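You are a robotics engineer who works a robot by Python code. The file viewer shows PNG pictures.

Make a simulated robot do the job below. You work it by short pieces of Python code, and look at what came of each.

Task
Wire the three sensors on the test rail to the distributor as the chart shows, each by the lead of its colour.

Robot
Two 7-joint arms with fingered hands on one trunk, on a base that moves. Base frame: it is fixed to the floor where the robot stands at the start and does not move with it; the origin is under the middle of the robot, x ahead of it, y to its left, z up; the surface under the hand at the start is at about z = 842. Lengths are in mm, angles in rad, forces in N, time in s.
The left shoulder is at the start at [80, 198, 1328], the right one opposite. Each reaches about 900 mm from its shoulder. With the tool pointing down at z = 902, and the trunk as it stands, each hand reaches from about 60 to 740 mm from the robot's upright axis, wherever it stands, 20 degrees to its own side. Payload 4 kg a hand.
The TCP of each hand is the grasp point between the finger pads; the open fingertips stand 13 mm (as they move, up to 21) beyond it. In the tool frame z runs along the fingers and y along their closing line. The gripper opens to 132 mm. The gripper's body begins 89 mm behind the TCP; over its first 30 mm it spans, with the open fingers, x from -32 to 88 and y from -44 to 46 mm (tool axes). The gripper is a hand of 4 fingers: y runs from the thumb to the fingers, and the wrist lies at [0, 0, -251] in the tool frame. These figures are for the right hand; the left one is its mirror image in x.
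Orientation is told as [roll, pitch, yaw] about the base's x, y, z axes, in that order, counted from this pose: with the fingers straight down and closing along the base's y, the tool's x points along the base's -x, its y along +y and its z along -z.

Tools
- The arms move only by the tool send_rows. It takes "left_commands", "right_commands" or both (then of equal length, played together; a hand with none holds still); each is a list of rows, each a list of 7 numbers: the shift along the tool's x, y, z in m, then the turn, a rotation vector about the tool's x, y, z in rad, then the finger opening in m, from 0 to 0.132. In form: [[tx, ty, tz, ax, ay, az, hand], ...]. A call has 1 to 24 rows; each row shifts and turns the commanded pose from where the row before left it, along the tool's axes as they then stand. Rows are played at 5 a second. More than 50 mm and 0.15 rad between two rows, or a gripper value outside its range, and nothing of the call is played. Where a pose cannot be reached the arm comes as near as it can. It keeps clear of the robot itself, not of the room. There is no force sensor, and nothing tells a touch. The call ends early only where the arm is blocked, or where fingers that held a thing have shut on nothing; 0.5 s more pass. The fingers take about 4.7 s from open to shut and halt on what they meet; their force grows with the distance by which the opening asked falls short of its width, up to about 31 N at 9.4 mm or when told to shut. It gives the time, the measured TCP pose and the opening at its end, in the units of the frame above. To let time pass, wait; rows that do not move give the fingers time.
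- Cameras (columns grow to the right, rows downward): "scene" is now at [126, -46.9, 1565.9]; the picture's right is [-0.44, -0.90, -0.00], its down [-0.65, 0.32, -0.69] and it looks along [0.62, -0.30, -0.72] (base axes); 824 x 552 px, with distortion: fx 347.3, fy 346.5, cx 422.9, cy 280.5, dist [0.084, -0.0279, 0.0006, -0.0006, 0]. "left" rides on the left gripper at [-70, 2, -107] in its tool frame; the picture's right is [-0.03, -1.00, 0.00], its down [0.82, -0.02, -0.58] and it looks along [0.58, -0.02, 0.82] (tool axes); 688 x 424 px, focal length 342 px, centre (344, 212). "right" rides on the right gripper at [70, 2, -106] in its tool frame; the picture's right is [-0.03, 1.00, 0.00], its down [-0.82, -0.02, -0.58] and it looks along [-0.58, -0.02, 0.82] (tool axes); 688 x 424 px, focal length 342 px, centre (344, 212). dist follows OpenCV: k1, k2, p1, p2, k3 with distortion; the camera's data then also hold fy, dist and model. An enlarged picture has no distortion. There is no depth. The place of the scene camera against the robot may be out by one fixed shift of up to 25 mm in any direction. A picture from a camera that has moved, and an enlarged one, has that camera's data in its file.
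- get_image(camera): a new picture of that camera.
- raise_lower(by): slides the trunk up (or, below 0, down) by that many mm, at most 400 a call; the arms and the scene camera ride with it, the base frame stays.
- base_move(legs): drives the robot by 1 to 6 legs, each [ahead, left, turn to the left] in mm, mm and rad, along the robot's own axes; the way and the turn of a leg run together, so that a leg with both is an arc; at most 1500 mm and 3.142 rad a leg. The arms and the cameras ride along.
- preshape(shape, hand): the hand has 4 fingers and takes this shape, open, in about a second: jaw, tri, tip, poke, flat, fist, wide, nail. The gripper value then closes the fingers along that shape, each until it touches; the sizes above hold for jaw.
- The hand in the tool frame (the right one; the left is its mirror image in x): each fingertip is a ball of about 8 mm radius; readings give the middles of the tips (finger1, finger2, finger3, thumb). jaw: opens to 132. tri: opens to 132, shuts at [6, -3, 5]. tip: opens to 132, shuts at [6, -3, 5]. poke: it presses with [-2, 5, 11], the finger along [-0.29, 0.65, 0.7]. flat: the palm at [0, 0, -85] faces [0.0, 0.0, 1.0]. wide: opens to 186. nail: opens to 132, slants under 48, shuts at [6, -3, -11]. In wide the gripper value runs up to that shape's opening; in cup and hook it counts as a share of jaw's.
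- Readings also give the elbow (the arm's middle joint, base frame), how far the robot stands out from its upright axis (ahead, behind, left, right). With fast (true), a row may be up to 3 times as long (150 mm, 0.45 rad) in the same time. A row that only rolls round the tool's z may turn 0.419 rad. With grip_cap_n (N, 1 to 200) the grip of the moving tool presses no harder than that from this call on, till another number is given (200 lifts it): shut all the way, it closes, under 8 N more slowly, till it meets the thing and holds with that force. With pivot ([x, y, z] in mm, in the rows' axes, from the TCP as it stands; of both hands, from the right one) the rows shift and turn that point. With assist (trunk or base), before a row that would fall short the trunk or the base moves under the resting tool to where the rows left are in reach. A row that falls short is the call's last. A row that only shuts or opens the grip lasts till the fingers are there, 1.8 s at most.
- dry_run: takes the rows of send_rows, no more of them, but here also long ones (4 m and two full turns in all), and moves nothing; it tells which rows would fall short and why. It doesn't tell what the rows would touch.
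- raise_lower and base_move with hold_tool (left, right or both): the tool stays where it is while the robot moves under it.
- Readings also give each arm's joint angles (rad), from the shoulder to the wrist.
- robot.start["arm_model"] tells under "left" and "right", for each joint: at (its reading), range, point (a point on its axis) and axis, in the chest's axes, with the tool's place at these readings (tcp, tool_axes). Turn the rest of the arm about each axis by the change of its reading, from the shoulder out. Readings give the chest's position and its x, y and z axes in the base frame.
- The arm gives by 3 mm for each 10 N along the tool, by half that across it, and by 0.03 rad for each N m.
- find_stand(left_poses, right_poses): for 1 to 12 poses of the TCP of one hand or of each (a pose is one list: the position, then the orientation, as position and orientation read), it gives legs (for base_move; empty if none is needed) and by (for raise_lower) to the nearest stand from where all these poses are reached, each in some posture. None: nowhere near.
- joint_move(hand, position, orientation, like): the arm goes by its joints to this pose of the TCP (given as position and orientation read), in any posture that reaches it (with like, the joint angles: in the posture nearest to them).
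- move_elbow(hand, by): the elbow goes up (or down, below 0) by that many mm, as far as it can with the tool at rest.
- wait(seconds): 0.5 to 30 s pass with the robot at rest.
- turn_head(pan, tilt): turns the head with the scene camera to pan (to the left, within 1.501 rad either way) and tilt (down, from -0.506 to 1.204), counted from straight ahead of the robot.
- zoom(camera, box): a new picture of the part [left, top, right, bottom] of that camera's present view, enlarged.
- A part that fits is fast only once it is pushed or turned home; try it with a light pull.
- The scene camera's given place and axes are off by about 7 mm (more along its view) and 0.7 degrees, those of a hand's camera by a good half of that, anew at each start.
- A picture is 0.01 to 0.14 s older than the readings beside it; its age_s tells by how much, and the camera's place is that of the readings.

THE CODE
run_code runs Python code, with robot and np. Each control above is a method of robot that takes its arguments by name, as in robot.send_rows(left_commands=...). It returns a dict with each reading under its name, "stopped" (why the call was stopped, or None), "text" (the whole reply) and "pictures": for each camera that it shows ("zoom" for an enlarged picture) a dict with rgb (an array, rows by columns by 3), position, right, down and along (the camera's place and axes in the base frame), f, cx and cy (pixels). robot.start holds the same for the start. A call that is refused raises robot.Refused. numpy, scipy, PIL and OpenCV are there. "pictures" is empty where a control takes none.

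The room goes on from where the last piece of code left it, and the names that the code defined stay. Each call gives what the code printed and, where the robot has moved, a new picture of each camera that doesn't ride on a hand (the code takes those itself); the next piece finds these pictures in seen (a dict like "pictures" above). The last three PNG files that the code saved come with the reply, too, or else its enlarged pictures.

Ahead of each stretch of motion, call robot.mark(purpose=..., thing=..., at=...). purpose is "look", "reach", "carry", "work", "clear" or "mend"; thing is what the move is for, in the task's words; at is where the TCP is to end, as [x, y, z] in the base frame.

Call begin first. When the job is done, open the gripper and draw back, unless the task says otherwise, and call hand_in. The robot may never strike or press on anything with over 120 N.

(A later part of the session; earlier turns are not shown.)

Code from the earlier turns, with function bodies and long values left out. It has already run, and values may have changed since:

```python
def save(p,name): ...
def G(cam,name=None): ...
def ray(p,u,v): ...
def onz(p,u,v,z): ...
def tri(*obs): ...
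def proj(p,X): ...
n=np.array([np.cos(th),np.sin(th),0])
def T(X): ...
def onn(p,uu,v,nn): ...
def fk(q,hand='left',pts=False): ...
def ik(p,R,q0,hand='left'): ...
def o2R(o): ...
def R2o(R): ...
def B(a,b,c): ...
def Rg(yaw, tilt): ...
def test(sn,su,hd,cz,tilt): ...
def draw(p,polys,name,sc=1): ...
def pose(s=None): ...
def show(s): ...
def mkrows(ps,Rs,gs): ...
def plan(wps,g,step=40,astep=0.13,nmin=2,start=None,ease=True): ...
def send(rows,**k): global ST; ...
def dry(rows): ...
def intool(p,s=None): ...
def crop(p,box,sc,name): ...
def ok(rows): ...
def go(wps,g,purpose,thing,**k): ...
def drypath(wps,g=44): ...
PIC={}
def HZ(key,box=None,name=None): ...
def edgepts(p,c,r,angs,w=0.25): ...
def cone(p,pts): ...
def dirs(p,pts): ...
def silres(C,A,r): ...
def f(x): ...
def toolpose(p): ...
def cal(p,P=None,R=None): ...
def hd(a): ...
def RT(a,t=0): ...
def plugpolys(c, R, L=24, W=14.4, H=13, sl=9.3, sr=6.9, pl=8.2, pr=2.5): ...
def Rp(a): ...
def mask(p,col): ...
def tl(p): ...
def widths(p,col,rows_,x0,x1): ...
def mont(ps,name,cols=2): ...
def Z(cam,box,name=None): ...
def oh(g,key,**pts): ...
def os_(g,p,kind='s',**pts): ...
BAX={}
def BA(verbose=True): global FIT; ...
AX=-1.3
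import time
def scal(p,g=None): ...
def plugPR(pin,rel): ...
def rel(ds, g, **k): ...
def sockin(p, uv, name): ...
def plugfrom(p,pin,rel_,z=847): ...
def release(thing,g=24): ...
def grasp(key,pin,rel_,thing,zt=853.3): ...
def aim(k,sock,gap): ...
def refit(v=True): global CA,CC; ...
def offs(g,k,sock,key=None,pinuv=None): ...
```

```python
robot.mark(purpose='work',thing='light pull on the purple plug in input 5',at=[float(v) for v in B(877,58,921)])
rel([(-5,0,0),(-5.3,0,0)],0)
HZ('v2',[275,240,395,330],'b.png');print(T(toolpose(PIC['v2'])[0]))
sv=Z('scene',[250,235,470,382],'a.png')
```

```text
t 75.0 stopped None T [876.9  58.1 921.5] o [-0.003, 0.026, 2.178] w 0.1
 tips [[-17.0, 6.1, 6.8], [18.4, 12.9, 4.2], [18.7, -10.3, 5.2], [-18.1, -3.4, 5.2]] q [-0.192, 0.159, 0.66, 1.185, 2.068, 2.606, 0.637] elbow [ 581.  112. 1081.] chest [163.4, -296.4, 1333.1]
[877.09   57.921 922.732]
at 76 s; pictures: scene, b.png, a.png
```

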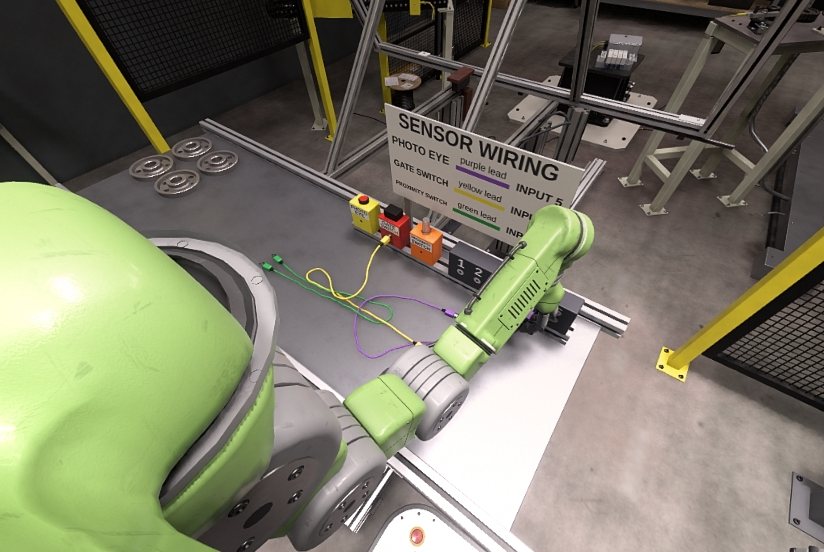

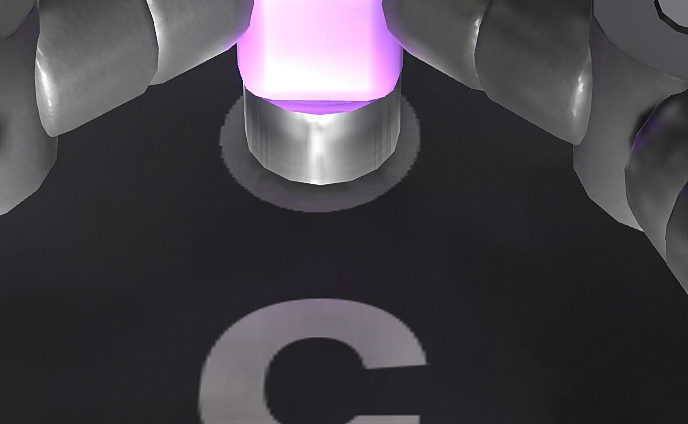

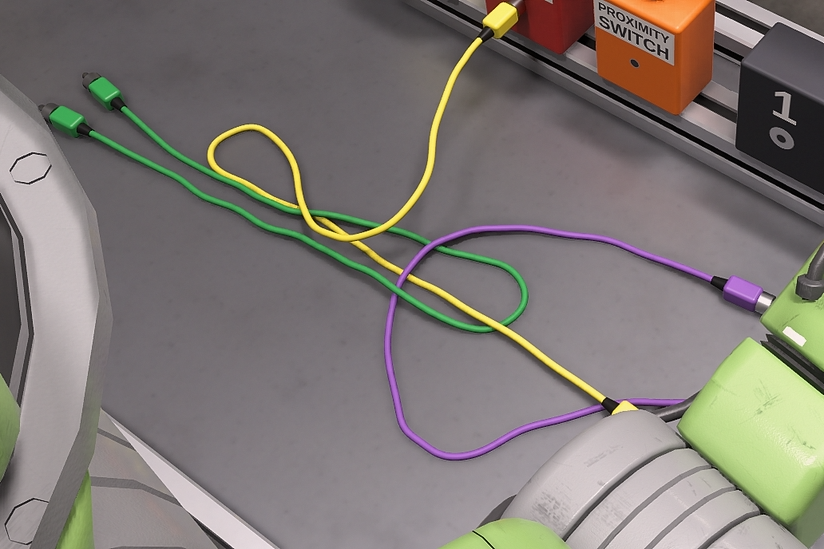

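```python
s_=scal(sv);a_=onz(s_,767,302,847.5);b_=onz(s_,713,280,847.5);d=T(a_-b_);aP1=np.degrees(np.arctan2(d[1],d[0]));cP1=onz(s_,743,292,847.5);print(T(cP1),aP1)
print('Y2 relief',T(onz(s_,605,401,850)))
sG=Z('scene',[252,243,312,283])
release('purple plug in input 5')
HZ('w0',None,'c.png')
pg=cP1-20.5*hd(aP1);pg[2]=892
go([(B(835,110,955),RT(-20)),(pg-70*n,RT(aP1))],24,'reach','second purple plug',step=40)
robot.mark(purpose='reach',thing='second purple plug',at=[float(v) for v in pg])
ST=robot.base_move(legs=[[68.,0.,0.]]);show(ST)
time.sleep(2.0)
HZ('x1',[240,130,420,280],'b.png');print(T(pg),T(toolpose(PIC['x1'])[0]))
z=Z('scene',[450,290,590,390],'a.png')
```

```text
[848.511 219.344 847.5  ] -82.66634083754084
Y2 relief [733.916 246.693 850.   ]
t 81.9 stopped None T [861.   59.5 952.9] o [-0.002, 0.029, 2.177] w 25.5
 tips [[-17.9, 19.6, 5.5], [18.1, 20.6, 4.5], [18.3, -19.7, 4.9], [-18.3, -20.0, 5.1]] q [-0.197, 0.049, 0.869, 1.15, 1.923, 2.77, 0.499] elbow [ 571.  119. 1091.] chest [163.8, -294.7, 1335.3]
12 rows
t 85.5 stopped None T [775.1 239.9 893.9] o [-0.002, 0.001, 0.79] w 25.5
 tips [[-17.9, 19.6, 5.5], [18.1, 20.6, 4.5], [18.3, -19.7, 4.9], [-18.3, -20.0, 5.1]] q [0.248, -0.442, 1.232, 1.08, 2.244, 2.382, -1.016] elbow [ 483.  165. 1088.] chest [164.2, -294.4, 1335.3]
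t 87.3 stopped None T [846.5 240.2 890.6] o [0.004, 0.001, 0.788] w 25.5
 tips [[-17.9, 19.6, 5.5], [18.1, 20.6, 4.5], [18.3, -19.7, 4.9], [-18.3, -20.0, 5.1]] q [0.246, -0.442, 1.234, 1.079, 2.243, 2.384, -1.018] elbow [ 551.  163. 1089.] chest [207.0, -352.1, 1332.6]
[845.894 239.677 892.   ] [845.034 238.705 892.452]
at 90 s; pictures: scene, c.png, b.png, a.png
```

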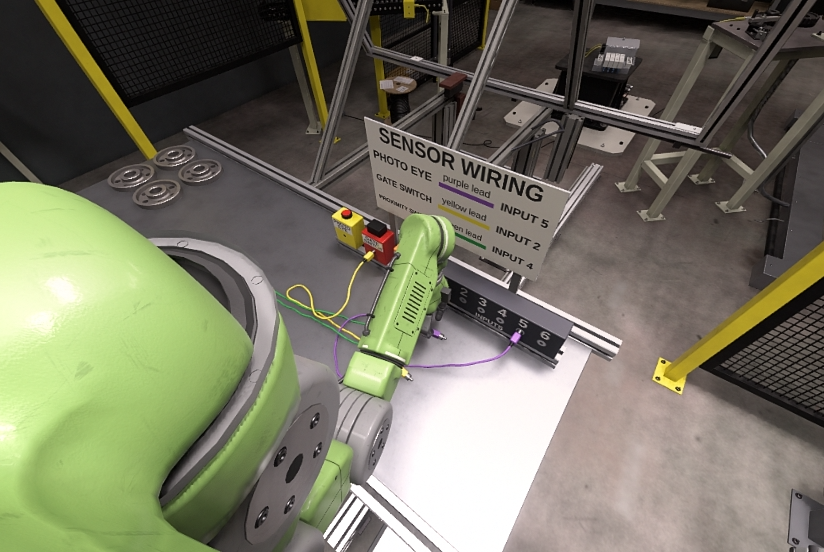

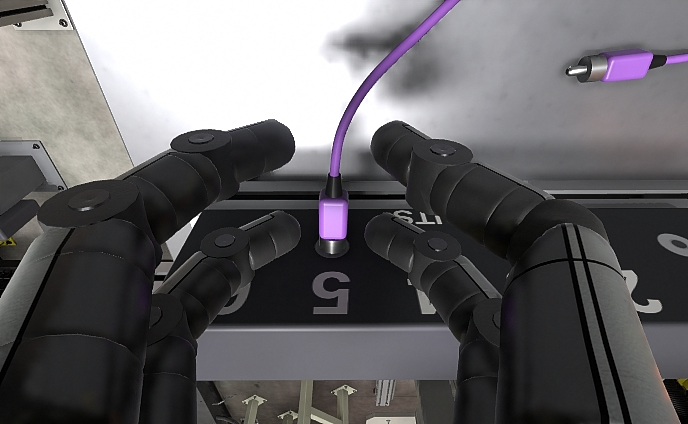

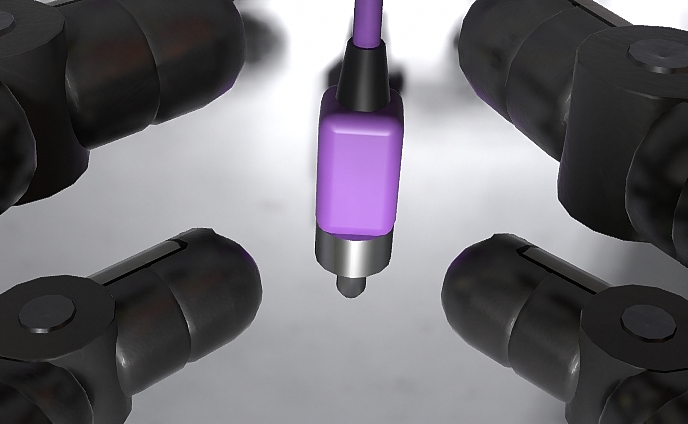

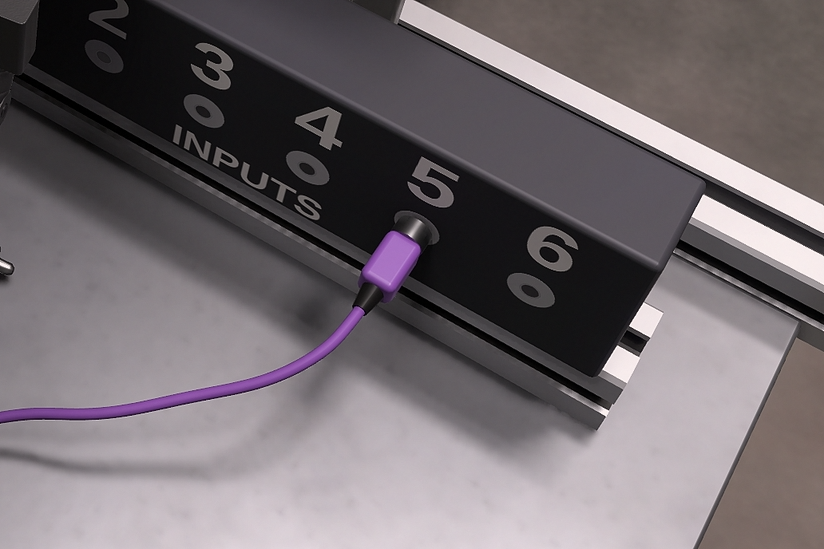

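```python
def grasp(key,pin,rel_,thing,zt=853.8,zp=847.7):
    P,R=toolpose(PIC[key]);P2_,_=pose();P=P.copy();P[2]=(P[2]+P2_[2])/2
    c,a=plugfrom(cal(PIC[key],P,R),pin,rel_,zp)
    pg=c-21*hd(a);pg[2]=zt;assert np.linalg.norm((pg-P)[:2])<15
    rows=plan([(pg+[0,0,13],RT(a)),(pg,RT(a))],24,step=12,start=(P,R))
    rows+=[[0,0,0,0,0,0,0.024],[0,0,0,0,0,0,0.0],[0,0,0,0,0,0,0.0]]
    assert ok(rows)
    robot.mark(purpose='reach',thing=thing,at=[float(v) for v in pg]);send(rows);print('aim',T(pg))
    t=np.array(ST['left_fingertips']);assert t[1,1]-t[2,1]>18,'no plug'
    p0,R0_=pose()
    go([(p0+[0,0,30],R0_)],0,'carry',thing,step=14)
grasp('x1',(351,284),(367,46),'second purple plug')
HZ('y3',[285,175,385,300],'a.png');HZ('y0',None,'b.png')
sy=Z('scene',[405,300,485,355],'c.png')
```

```text
plug [848.203 217.777 847.7  ] -85.1949577561131 48.24689094097332
t 93.0 stopped None T [844.9 240.9 856.7] o [0.006, -0.001, 0.739] w 0.0
 tips [[-17.8, 4.7, 4.1], [18.2, 11.2, 3.3], [18.2, -12.1, 4.4], [-19.0, -4.2, 4.4]] q [0.244, -0.394, 1.114, 1.075, 2.325, 2.26, -0.981] elbow [ 552.  166. 1077.] chest [204.3, -348.6, 1334.0]
aim [846.444 238.704 853.8  ]
3 rows
t 94.5 stopped None T [845.3 239.8 885.2] o [0.006, 0.0, 0.739] w 0.1
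 tips [[-17.8, 4.7, 4.1], [18.2, 11.2, 3.3], [18.2, -12.1, 4.4], [-19.0, -4.2, 4.4]] q [0.246, -0.422, 1.206, 1.068, 2.258, 2.361, -1.051] elbow [ 549.  164. 1088.] chest [204.7, -348.7, 1334.0]
at 96 s; pictures: scene, a.png, b.png, c.png
```

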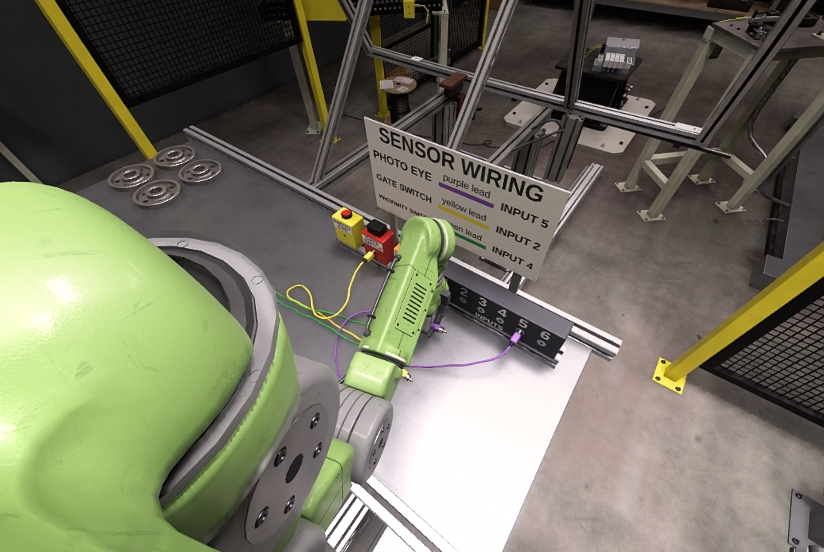

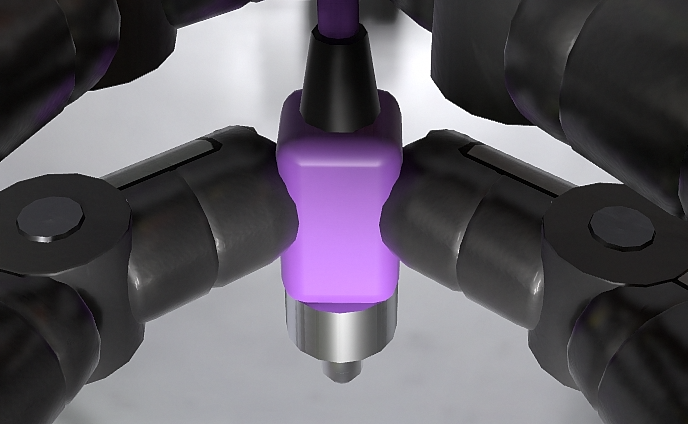

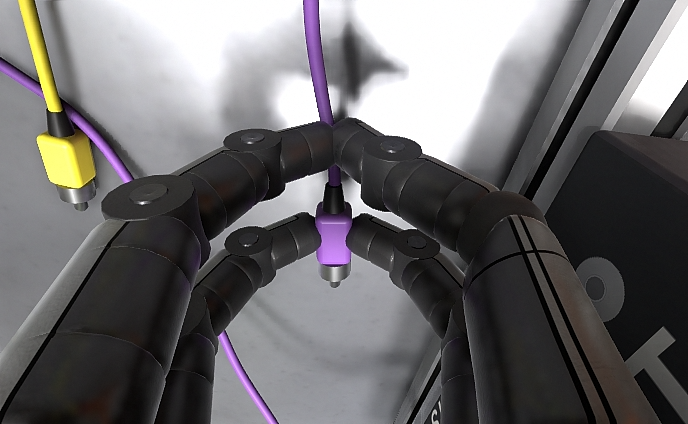

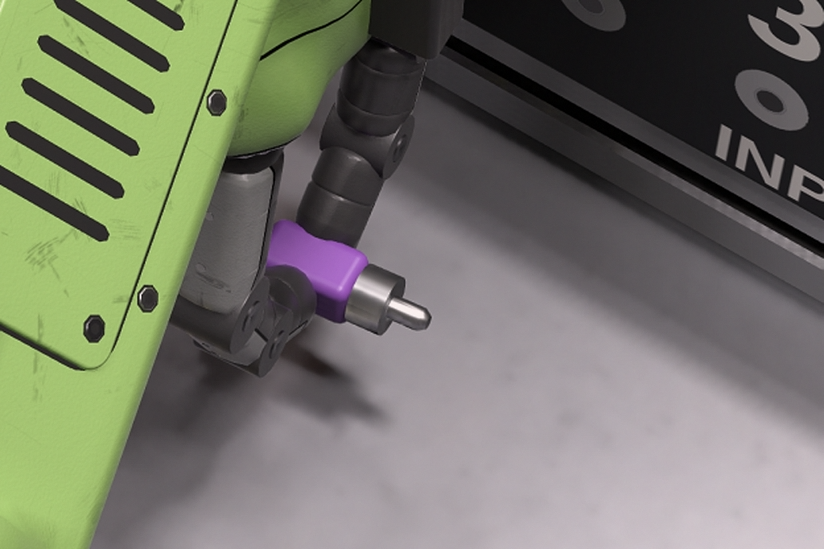

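```python
oh('y','y3',H_p3=(342,364));os_('y',sy,H_p3=(420,319),in3=(771,99));BAX['@p3']=np.array([48.,0,7])
refit(False)
def setrel(k,key,uv):
    o,d=ray(tl(PIC[key]),*uv);pin=BAX['@p%d'%k];t=np.linspace(105,135,600);X=o+np.outer(t,d)
    BAX['@r%d'%k]=X[np.argmin(abs(np.linalg.norm(X-pin,axis=1)-48.9))];print(pin,BAX['@r%d'%k])
setrel(3,'y3',(340,36))
pt,Rt=aim(3,'photo',24);print(T(pt))
go([(B(815,320,935),RT(-55)),(B(800,450,950),RT(-15,1)),(B(820,535,935),RT(-3,2)),(pt,Rt)],0,'carry','purple plug to the photo eye',step=30)
time.sleep(1)
HZ('z0',None,'a.png');HZ('z3',[285,175,385,300]);HZ('z4',[275,260,395,350]);mont([PIC['z3'],PIC['z4']],'b.png')
sz=Z('scene',[320,260,540,407],'c.png')
print(T(toolpose(PIC['z4'])[0]))
```

```text
[46.975 -0.822  6.48 ] [-1.91  -0.285  7.259]
pitch -0.9127913267203865 yaw -0.6301770310691158 len 48.89395329609337
[857.992 555.885 922.239]
15 rows
t 103.7 stopped None T [858.5 555.2 922.9] o [-0.003, 0.003, 2.197] w 0.1
 tips [[-17.8, 4.7, 4.1], [18.2, 11.2, 3.3], [18.2, -12.1, 4.4], [-19.0, -4.2, 4.4]] q [0.822, 0.529, 0.548, 0.726, 2.334, 2.255, -0.098] elbow [ 649.  331. 1141.] chest [206.7, -348.2, 1333.5]
[858.979 555.978 922.335]
at 106 s; pictures: scene, a.png, b.png, c.png
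```

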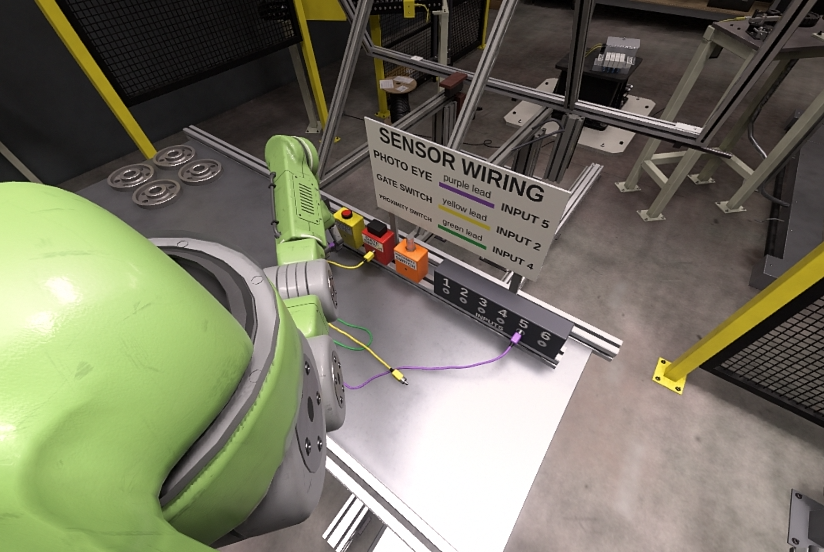

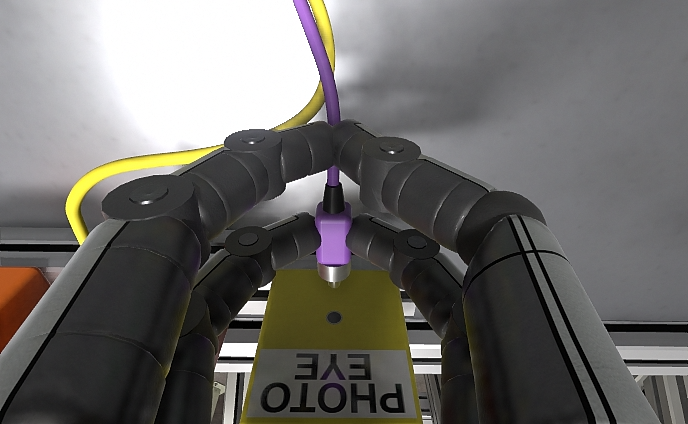

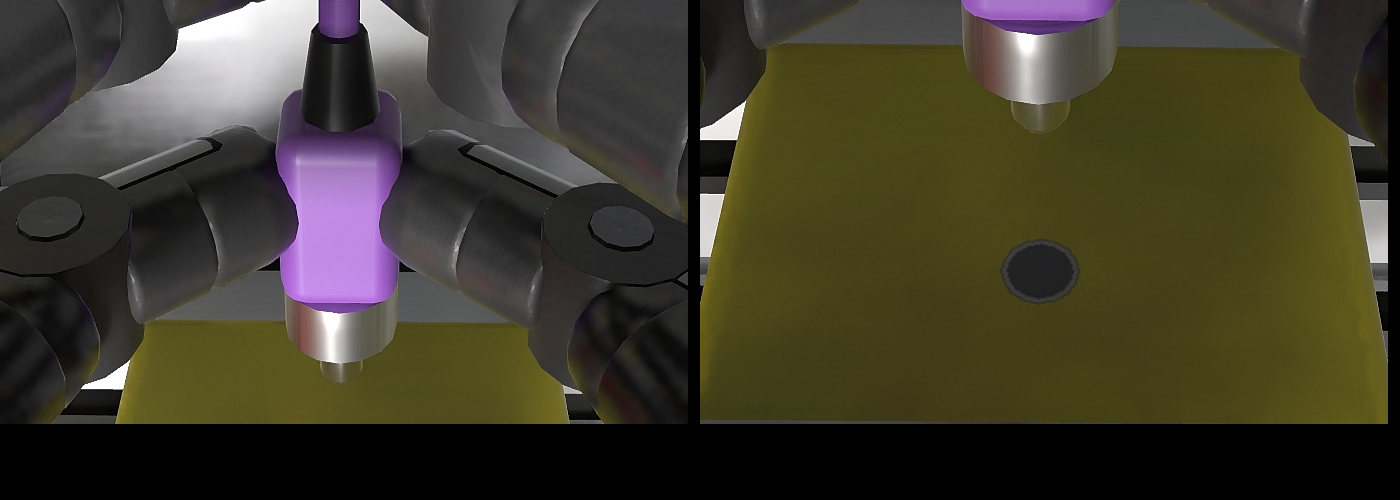

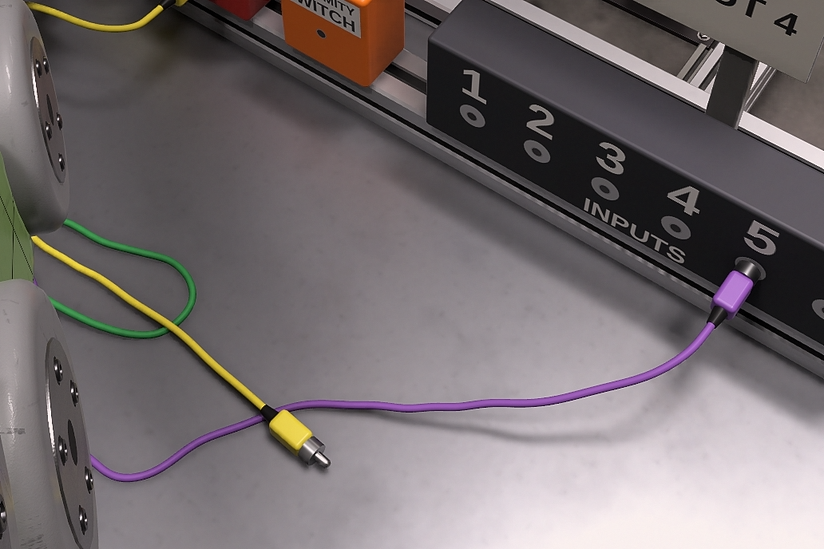

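```python
oh('z','z4',photo=(340.5,271.5),H_p3=(341,106));refit(False)
o=offs('z',3,'photo','z4',(341,106))
c=cal(PIC['z4'],*FIT['z']);print('ring',78.5/c['f']*((BAX['photo']-c['position'])@c['along']))
def tomouth(o,thing):
    assert abs(o[1])<6 and abs(o[2])<6
    robot.mark(purpose='work',thing=thing,at=[float(v) for v in pose()[0]+hd(AX)*(o[0]+7)])
    f_=o[0]-4.8
    rel([(f_*.35,o[1]*.5,o[2]*.5),(f_*.45,o[1]*.5,o[2]*.5),(f_*.2,0,0)],0)
    time.sleep(.4);HZ('M',[275,240,395,330],'b.png');print(T(toolpose(PIC['M'])[0]))
tomouth(o,'purple plug into the photo eye')
z=Z('scene',[315,215,405,280],'c.png')
```

```text
offset ahead,left,up [23.86  -0.095  0.299] pin [47.027 -0.867  6.358]
ring 7.983507413442955
t 107.6 stopped None T [876.7 555.9 923.5] o [-0.002, 0.003, 2.197] w 0.1
 tips [[-17.8, 4.7, 4.1], [18.2, 11.2, 3.3], [18.2, -12.1, 4.4], [-19.0, -4.2, 4.4]] q [0.798, 0.606, 0.482, 0.686, 2.363, 2.208, -0.044] elbow [ 659.  332. 1148.] chest [206.7, -348.2, 1333.5]
[877.567 556.06  921.918]
at 109 s; pictures: scene, b.png, c.png
```

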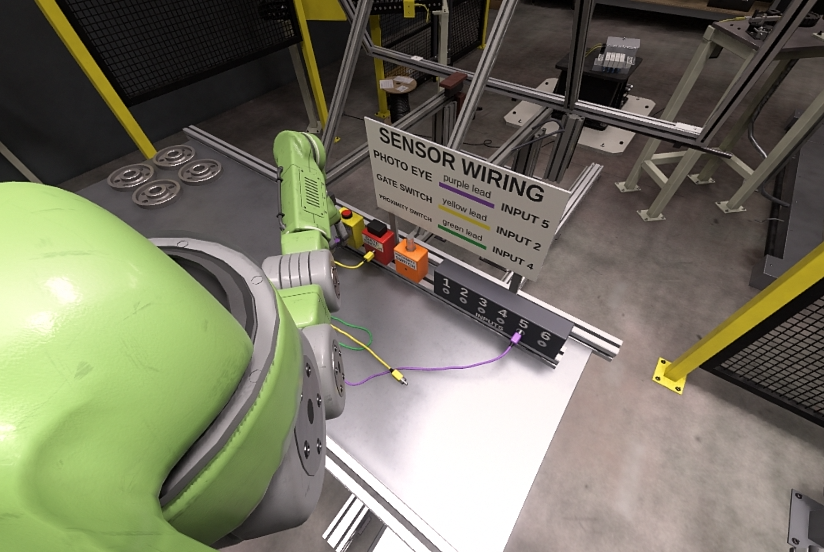

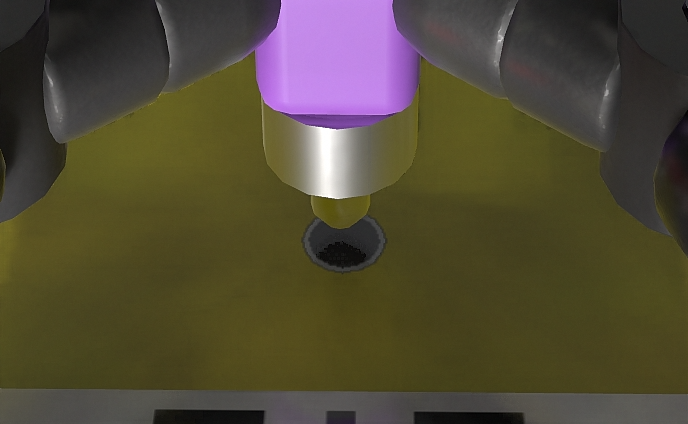

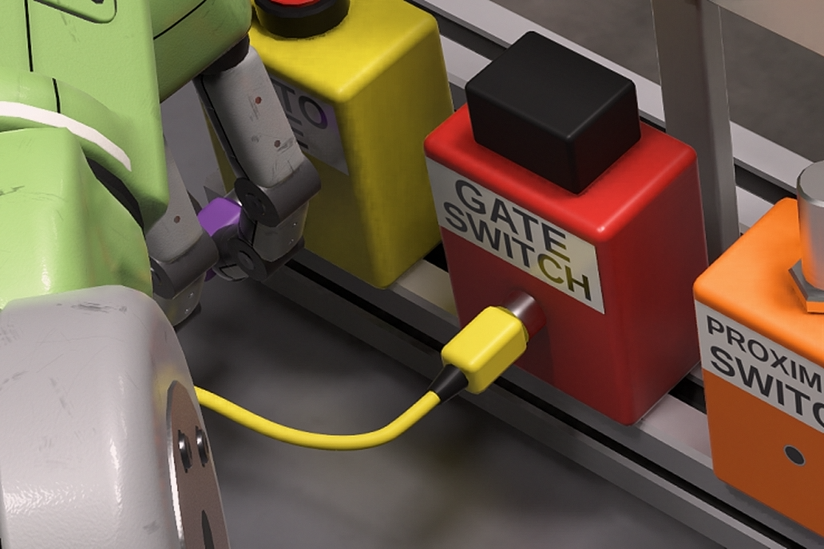

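```python
rel([(1.0,0.3,1.1),(2,0,0),(3,0,0),(3.5,0,0),(3.5,0,0),(3,0,0),(2,0,0)],0)
HZ('v1',[275,240,395,330],'a.png');print(T(toolpose(PIC['v1'])[0]))
rel([(1.3,0,0),(1.2,0,0)],0)
HZ('v2',[275,240,395,330],'b.png');print(T(toolpose(PIC['v2'])[0]))
```

```text
t 114.1 stopped None T [890.6 555.7 922.8] o [0.0, -0.002, 2.2] w 0.0
 tips [[-17.8, 4.7, 4.1], [18.2, 11.2, 3.3], [18.2, -12.1, 4.4], [-19.0, -4.2, 4.4]] q [0.777, 0.689, 0.41, 0.639, 2.388, 2.159, 0.009] elbow [ 671.  337. 1160.] chest [205.5, -345.0, 1332.9]
[891.337 554.786 922.931]
t 115.4 stopped None T [891.1 555.7 923.3] o [0.0, -0.002, 2.2] w 0.0
 tips [[-17.8, 4.7, 4.1], [18.2, 11.2, 3.3], [18.2, -12.1, 4.4], [-19.0, -4.2, 4.4]] q [0.775, 0.696, 0.403, 0.634, 2.389, 2.155, 0.012] elbow [ 674.  342. 1157.] chest [203.6, -345.6, 1332.8]
[891.705 554.923 923.257]
at 116 s; pictures: scene, a.png, b.png
```

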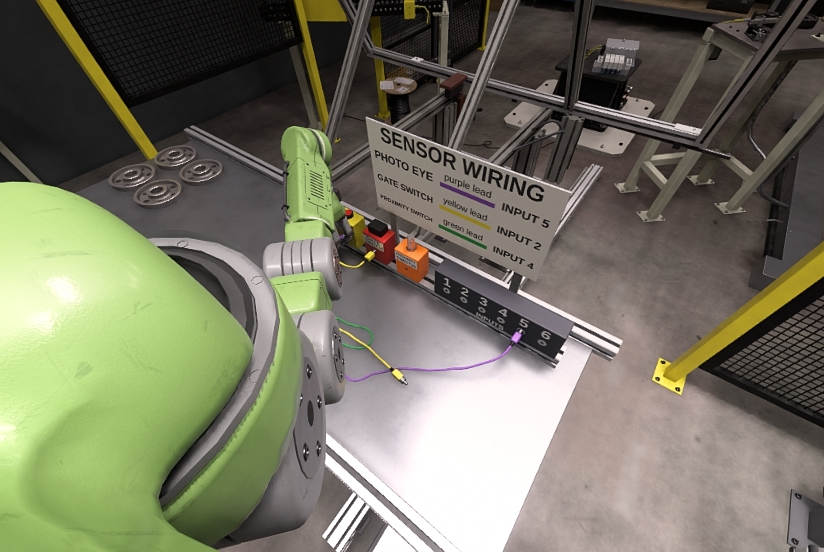

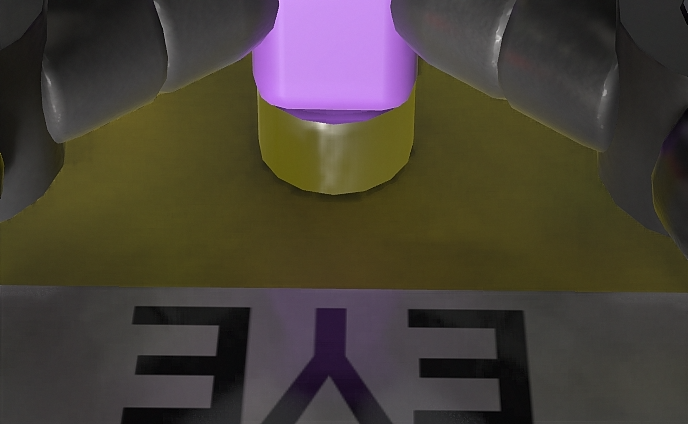

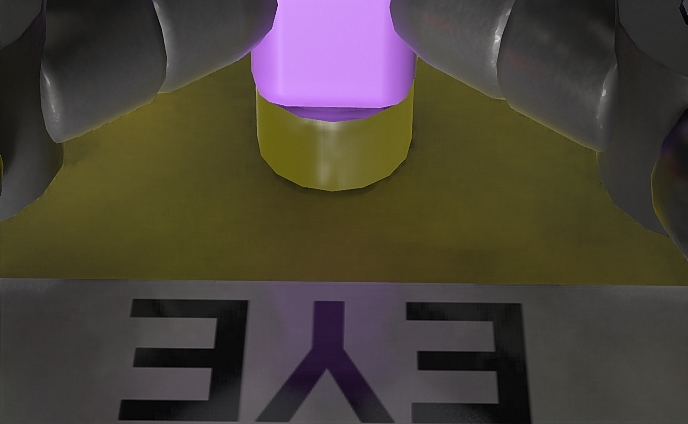

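```python
robot.mark(purpose='work',thing='light pull on the purple plug in the photo eye',at=[float(v) for v in B(889,555,923)])
rel([(-4,0,0),(-4.2,0,0)],0)
HZ('v2',[275,240,395,330],'b.png');print(T(toolpose(PIC['v2'])[0]))
save(sG,'a.png')
```

```text
t 116.8 stopped None T [889.9 556.  923.9] o [-0.002, 0.002, 2.195] w 0.0
 tips [[-18.5, 4.3, 3.9], [18.2, 11.2, 3.3], [18.2, -12.1, 4.4], [-19.0, -4.2, 4.4]] q [0.782, 0.668, 0.428, 0.653, 2.382, 2.171, -0.005] elbow [ 670.  337. 1156.] chest [205.9, -348.2, 1333.4]
[890.221 555.109 923.062]
at 117 s; pictures: scene, b.png, a.png
```

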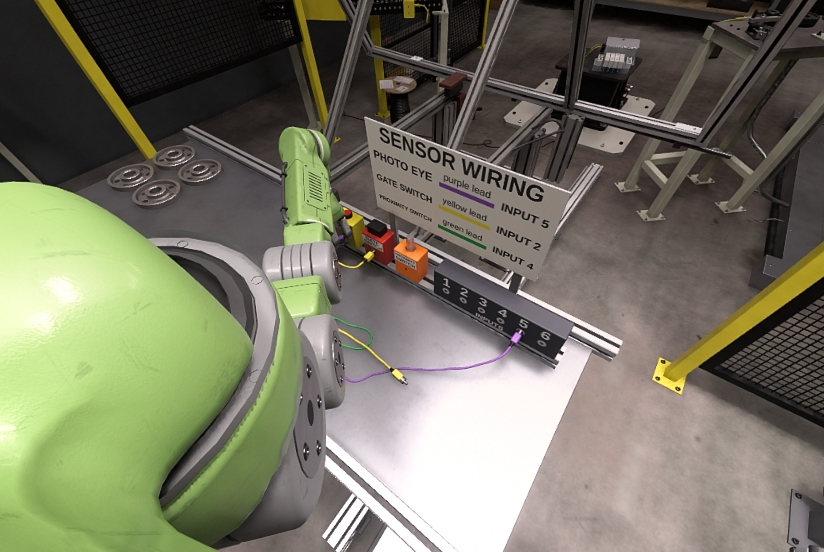

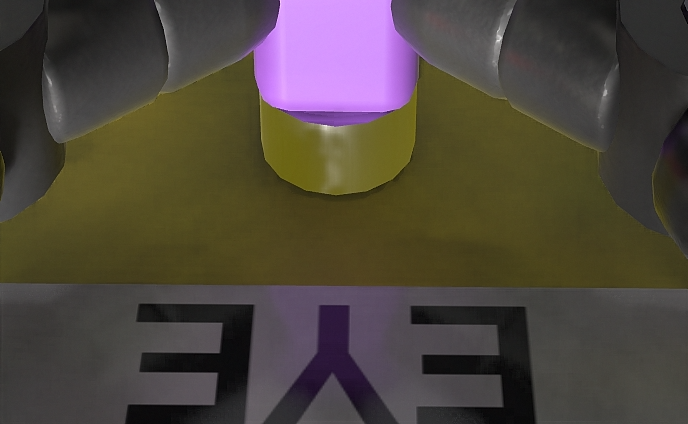

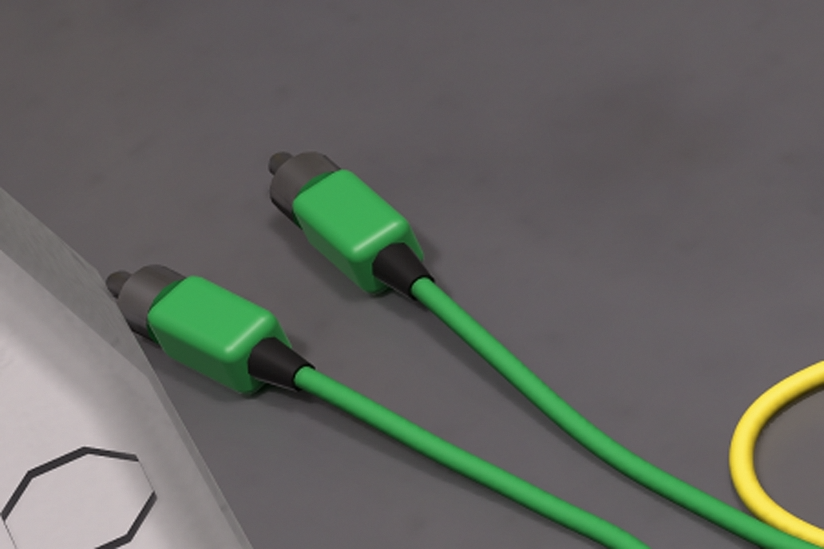

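```python
s_=scal(sG);cG1,aG1=plugfrom(s_,(281,164),(422,286),847.7);cG2,aG2=plugfrom(s_,(119,283),(303,377),847.7)
release('purple plug in the photo eye')
HZ('A0',None,'c.png')
pg=cG1-21*hd(aG1);pg[2]=900
go([(B(800,610,955),RT(40)),(pg,RT(aG1))],24,'reach','green lead plug',step=40)
time.sleep(1.0)
HZ('B0',None,'a.png');HZ('B1',[240,120,420,280],'b.png');print(T(pg),T(toolpose(PIC['B1'])[0]))
```

```text
plug [738.854 697.019 847.7  ] 82.13200526385032 49.55453686661535
plug [705.147 698.397 847.7  ] 94.19594413888717 49.66367613555812
t 119.6 stopped None T [873.5 554.4 955.9] o [-0.002, 0.007, 2.197] w 24.0
 tips [[-17.6, 19.0, 4.6], [18.0, 18.6, 4.5], [17.5, -20.3, 5.5], [-19.4, -20.0, 5.1]] q [0.801, 0.59, 0.572, 0.681, 2.29, 2.323, -0.12] elbow [ 661.  337. 1159.] chest [205.9, -348.4, 1333.4]
12 rows
t 122.9 stopped None T [737.  676.3 899. ] o [0.002, -0.003, -2.621] w 24.0
 tips [[-17.6, 19.0, 4.6], [18.0, 18.6, 4.5], [17.5, -20.3, 5.5], [-19.4, -20.0, 5.1]] q [1.117, 0.806, 0.161, 0.723, 2.436, 2.086, 1.175] elbow [ 600.  400. 1150.] chest [206.7, -347.7, 1333.8]
[735.979 676.217 900.   ] [737.038 677.328 899.313]
at 123 s; pictures: scene, c.png, a.png, b.png
```

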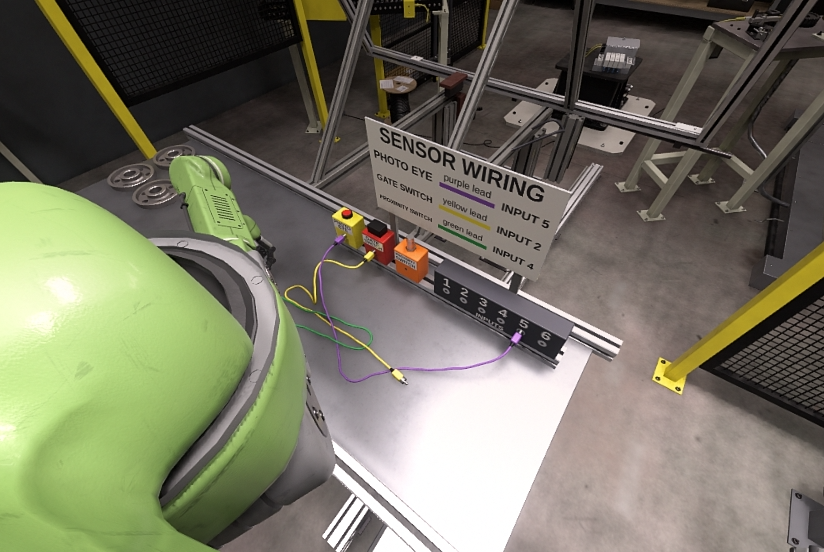

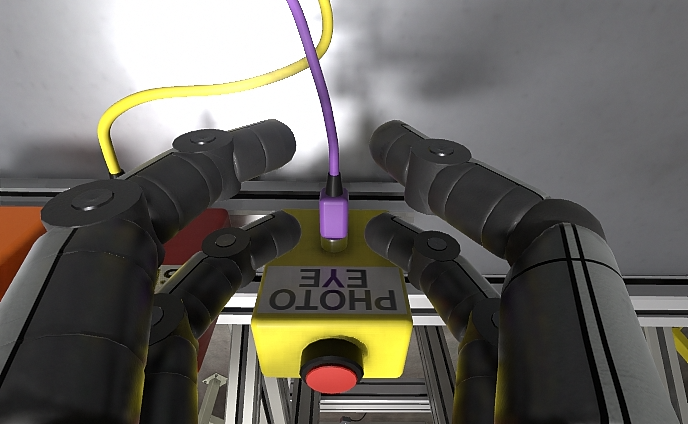

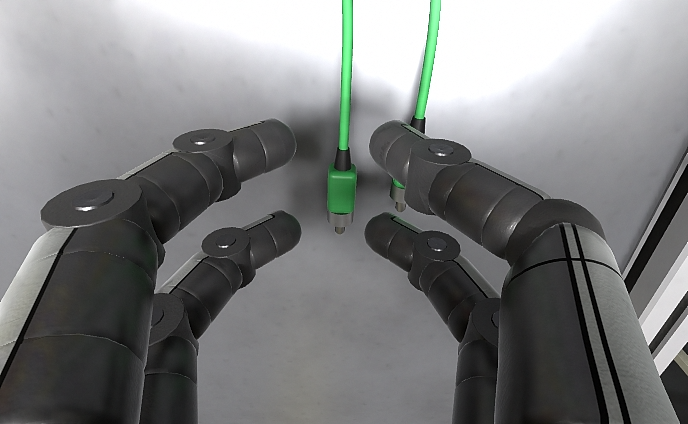

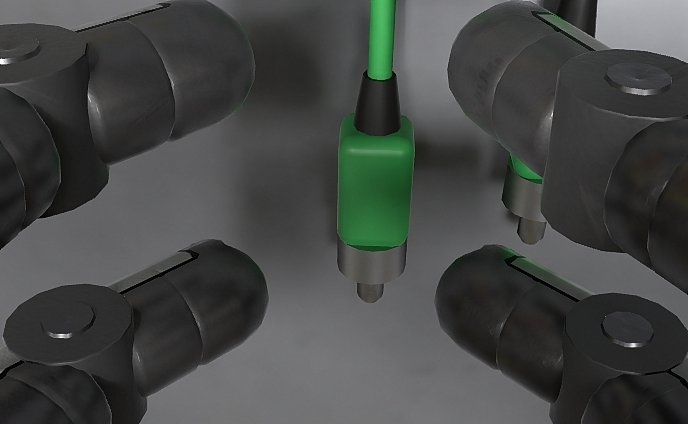

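```python
B1=cal(PIC['B1']);B0=cal(PIC['B0'])
cG1,aG1=plugfrom(B1,(370,290),(380,77),847.7)
uv=proj(B0,onz(B1,531,231,847.7));cG2,aG2=plugfrom(B0,uv,(418.5,120),847.7)
sB=Z('scene',[265,225,435,395],'a.png');sB2=Z('scene',[275,275,385,355],'b.png')
```

```text
plug [737.278 703.727 847.7  ] 80.83735008300657 48.56724329007307
plug [702.544 693.127 847.7  ] 78.89792304515903 47.69283856086685
at 123 s; pictures: a.png, b.png
```

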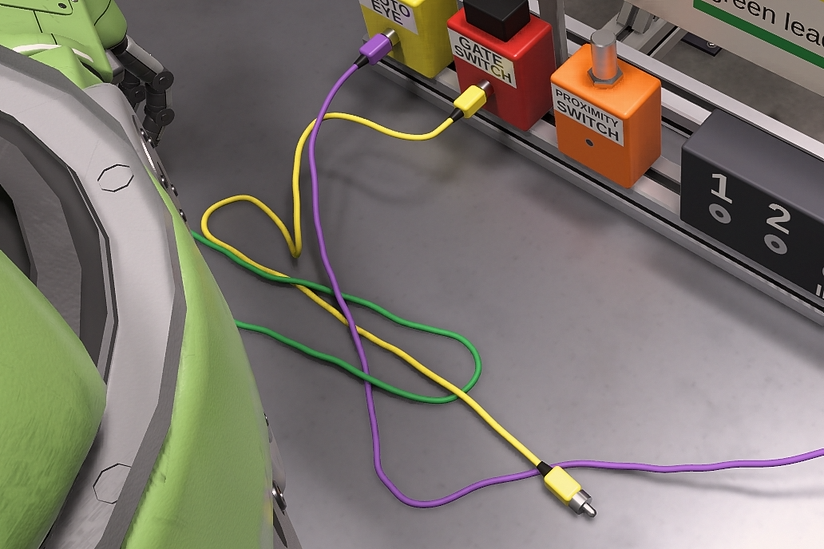

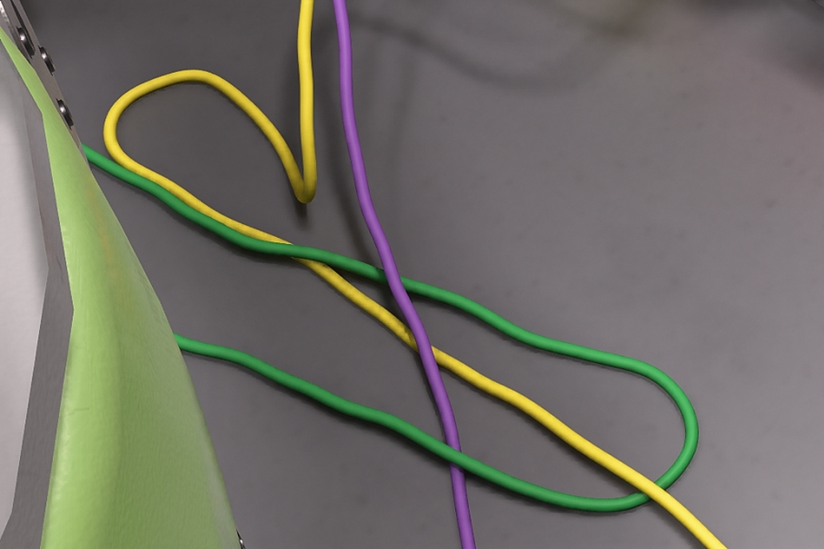

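```python
pg=cG2-22*hd(aG2);pg[2]=880
go([(pg,RT(aG2))],21,'reach','green lead plug',step=20)
time.sleep(1.0)
HZ('C0',None,'a.png');HZ('C1',[240,130,420,280],'b.png');print(T(pg),T(toolpose(PIC['C1'])[0]))
```

```text
3 rows
t 123.9 stopped None T [696.3 673.1 880.8] o [-0.002, 0.0, -2.676] w 19.6
 tips [[-17.9, 17.8, 4.6], [18.3, 18.3, 4.4], [17.8, -17.6, 5.2], [-18.8, -18.4, 5.2]] q [1.175, 0.681, 0.218, 0.81, 2.416, 2.112, 1.049] elbow [ 577.  389. 1128.] chest [206.4, -347.5, 1333.8]
[698.308 671.539 880.   ] [698.232 673.017 880.506]
at 124 s; pictures: scene, a.png, b.png
```

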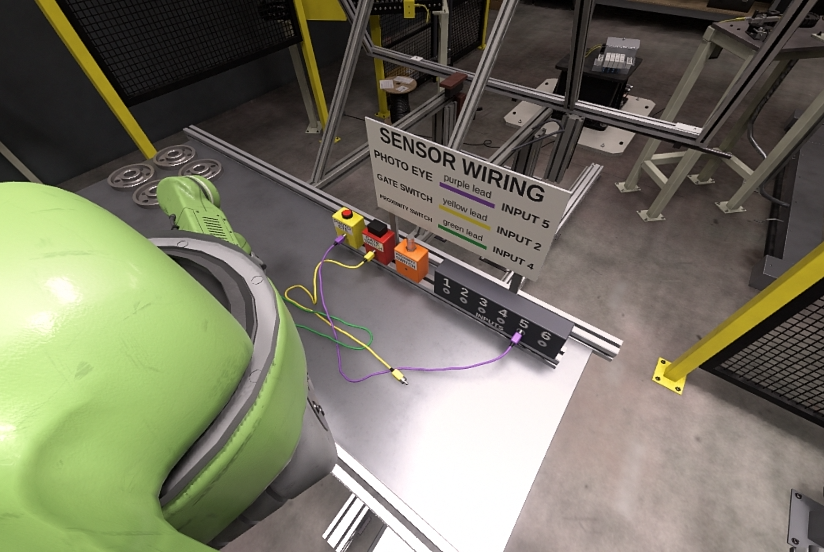

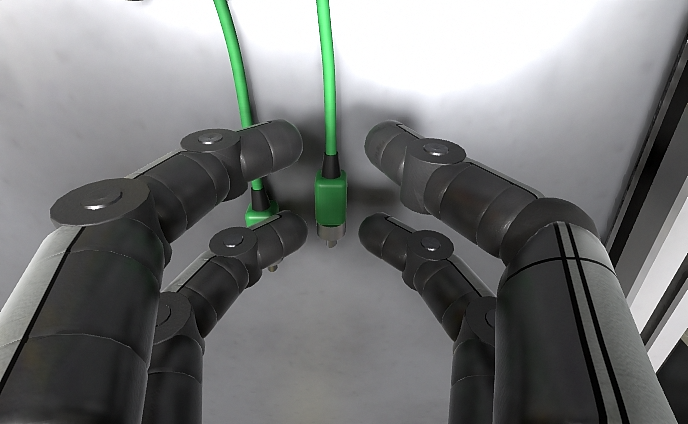

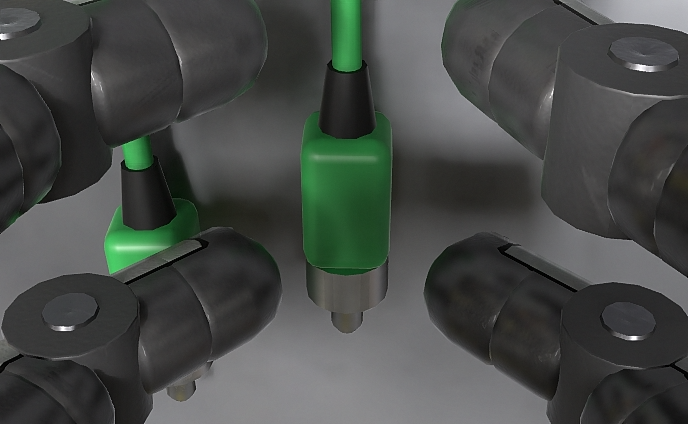

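```python
def grasp(key,pin,rel_,thing,zt=853.8,zp=847.7,g=24,back=21):
    P,R=toolpose(PIC[key]);P2_,_=pose();P=P.copy();P[2]=(P[2]+P2_[2])/2
    c,a=plugfrom(cal(PIC[key],P,R),pin,rel_,zp)
    pg=c-back*hd(a);pg[2]=zt;assert np.linalg.norm((pg-P)[:2])<15
    rows=plan([(pg+[0,0,13],RT(a)),(pg,RT(a))],g,step=12,start=(P,R))
    rows+=[[0,0,0,0,0,0,g/1000],[0,0,0,0,0,0,0.0],[0,0,0,0,0,0,0.0]]
    assert ok(rows)
    robot.mark(purpose='reach',thing=thing,at=[float(v) for v in pg]);send(rows);print('aim',T(pg))
    t=np.array(ST['left_fingertips']);assert t[1,1]-t[2,1]>18,'no plug'
    p0,R0_=pose()
    go([(p0+[0,0,30],R0_)],0,'carry',thing,step=14)
grasp('C1',(347,318),(347,68),'green lead plug',g=21,back=22)
HZ('D3',[285,175,385,300],'a.png');HZ('D0',None,'b.png')
```

```text
plug [703.389 692.461 847.7  ] 79.0426434388479 48.660429895732726
t 126.9 stopped None T [699.4 671.5 855.7] o [-0.004, 0.0, -2.676] w 0.0
 tips [[-17.9, 5.9, 4.6], [17.6, 12.5, 5.1], [17.6, -10.3, 4.2], [-18.5, -2.8, 5.1]] q [1.169, 0.707, 0.154, 0.777, 2.475, 2.005, 1.112] elbow [ 581.  385. 1125.] chest [206.1, -347.1, 1334.1]
aim [699.207 670.863 853.8  ]
3 rows
t 128.3 stopped None T [698.9 671.7 883.5] o [-0.004, -0.001, -2.676] w 0.0
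 tips [[-17.9, 5.9, 4.6], [17.6, 12.5, 5.1], [17.6, -10.3, 4.2], [-18.5, -2.8, 5.1]] q [1.169, 0.675, 0.229, 0.817, 2.405, 2.129, 1.042] elbow [ 581.  386. 1126.] chest [206.3, -347.0, 1334.1]
at 129 s; pictures: scene, a.png, b.png
```

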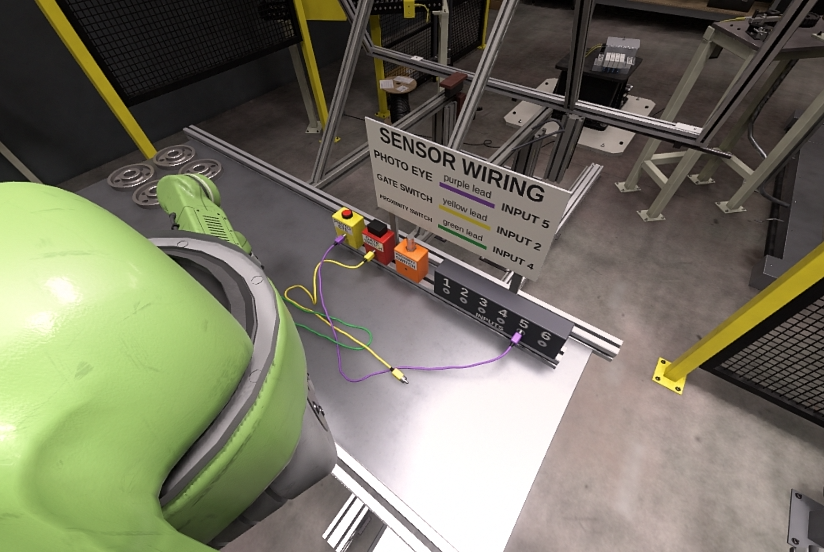

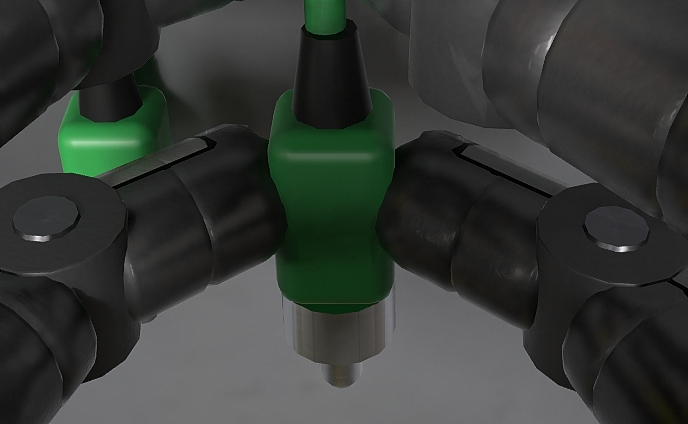

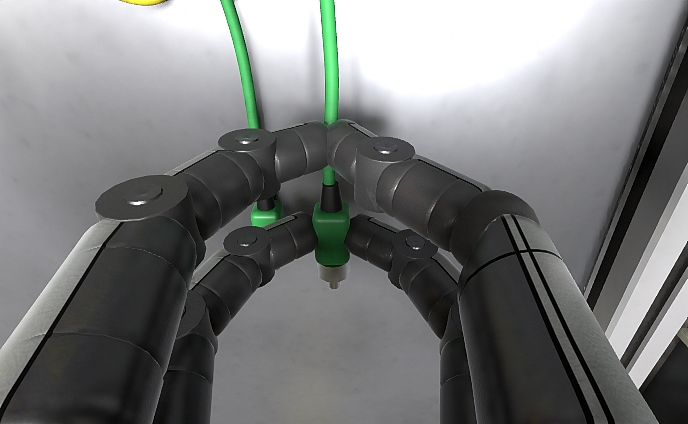

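```python
BAX['@p4']=onz(tl(PIC['D3']),341,368,6.0);setrel(4,'D3',(327,30))
go([(B(720,600,940),RT(55)),(B(770,450,955),RT(15)),(B(825,270,945),RT(-5))],0,'carry','green plug to input 4',step=35)
HZ('E0',None,'a.png')
sE=Z('scene',[265,225,435,395],'b.png')
```

```text
[47.304 -0.789  6.   ] [-1.454  1.157  9.221]
14 rows
t 133.3 stopped None T [825.7 269.4 944.9] o [-0.002, 0.002, 2.147] w 0.0
 tips [[-17.9, 5.9, 4.6], [17.6, 12.5, 5.1], [17.6, -10.3, 4.2], [-18.5, -2.8, 5.1]] q [0.333, -0.414, 1.211, 1.253, 1.894, 2.812, -0.098] elbow [ 550.  170. 1090.] chest [205.0, -348.8, 1334.8]
at 134 s; pictures: scene, a.png, b.png
```

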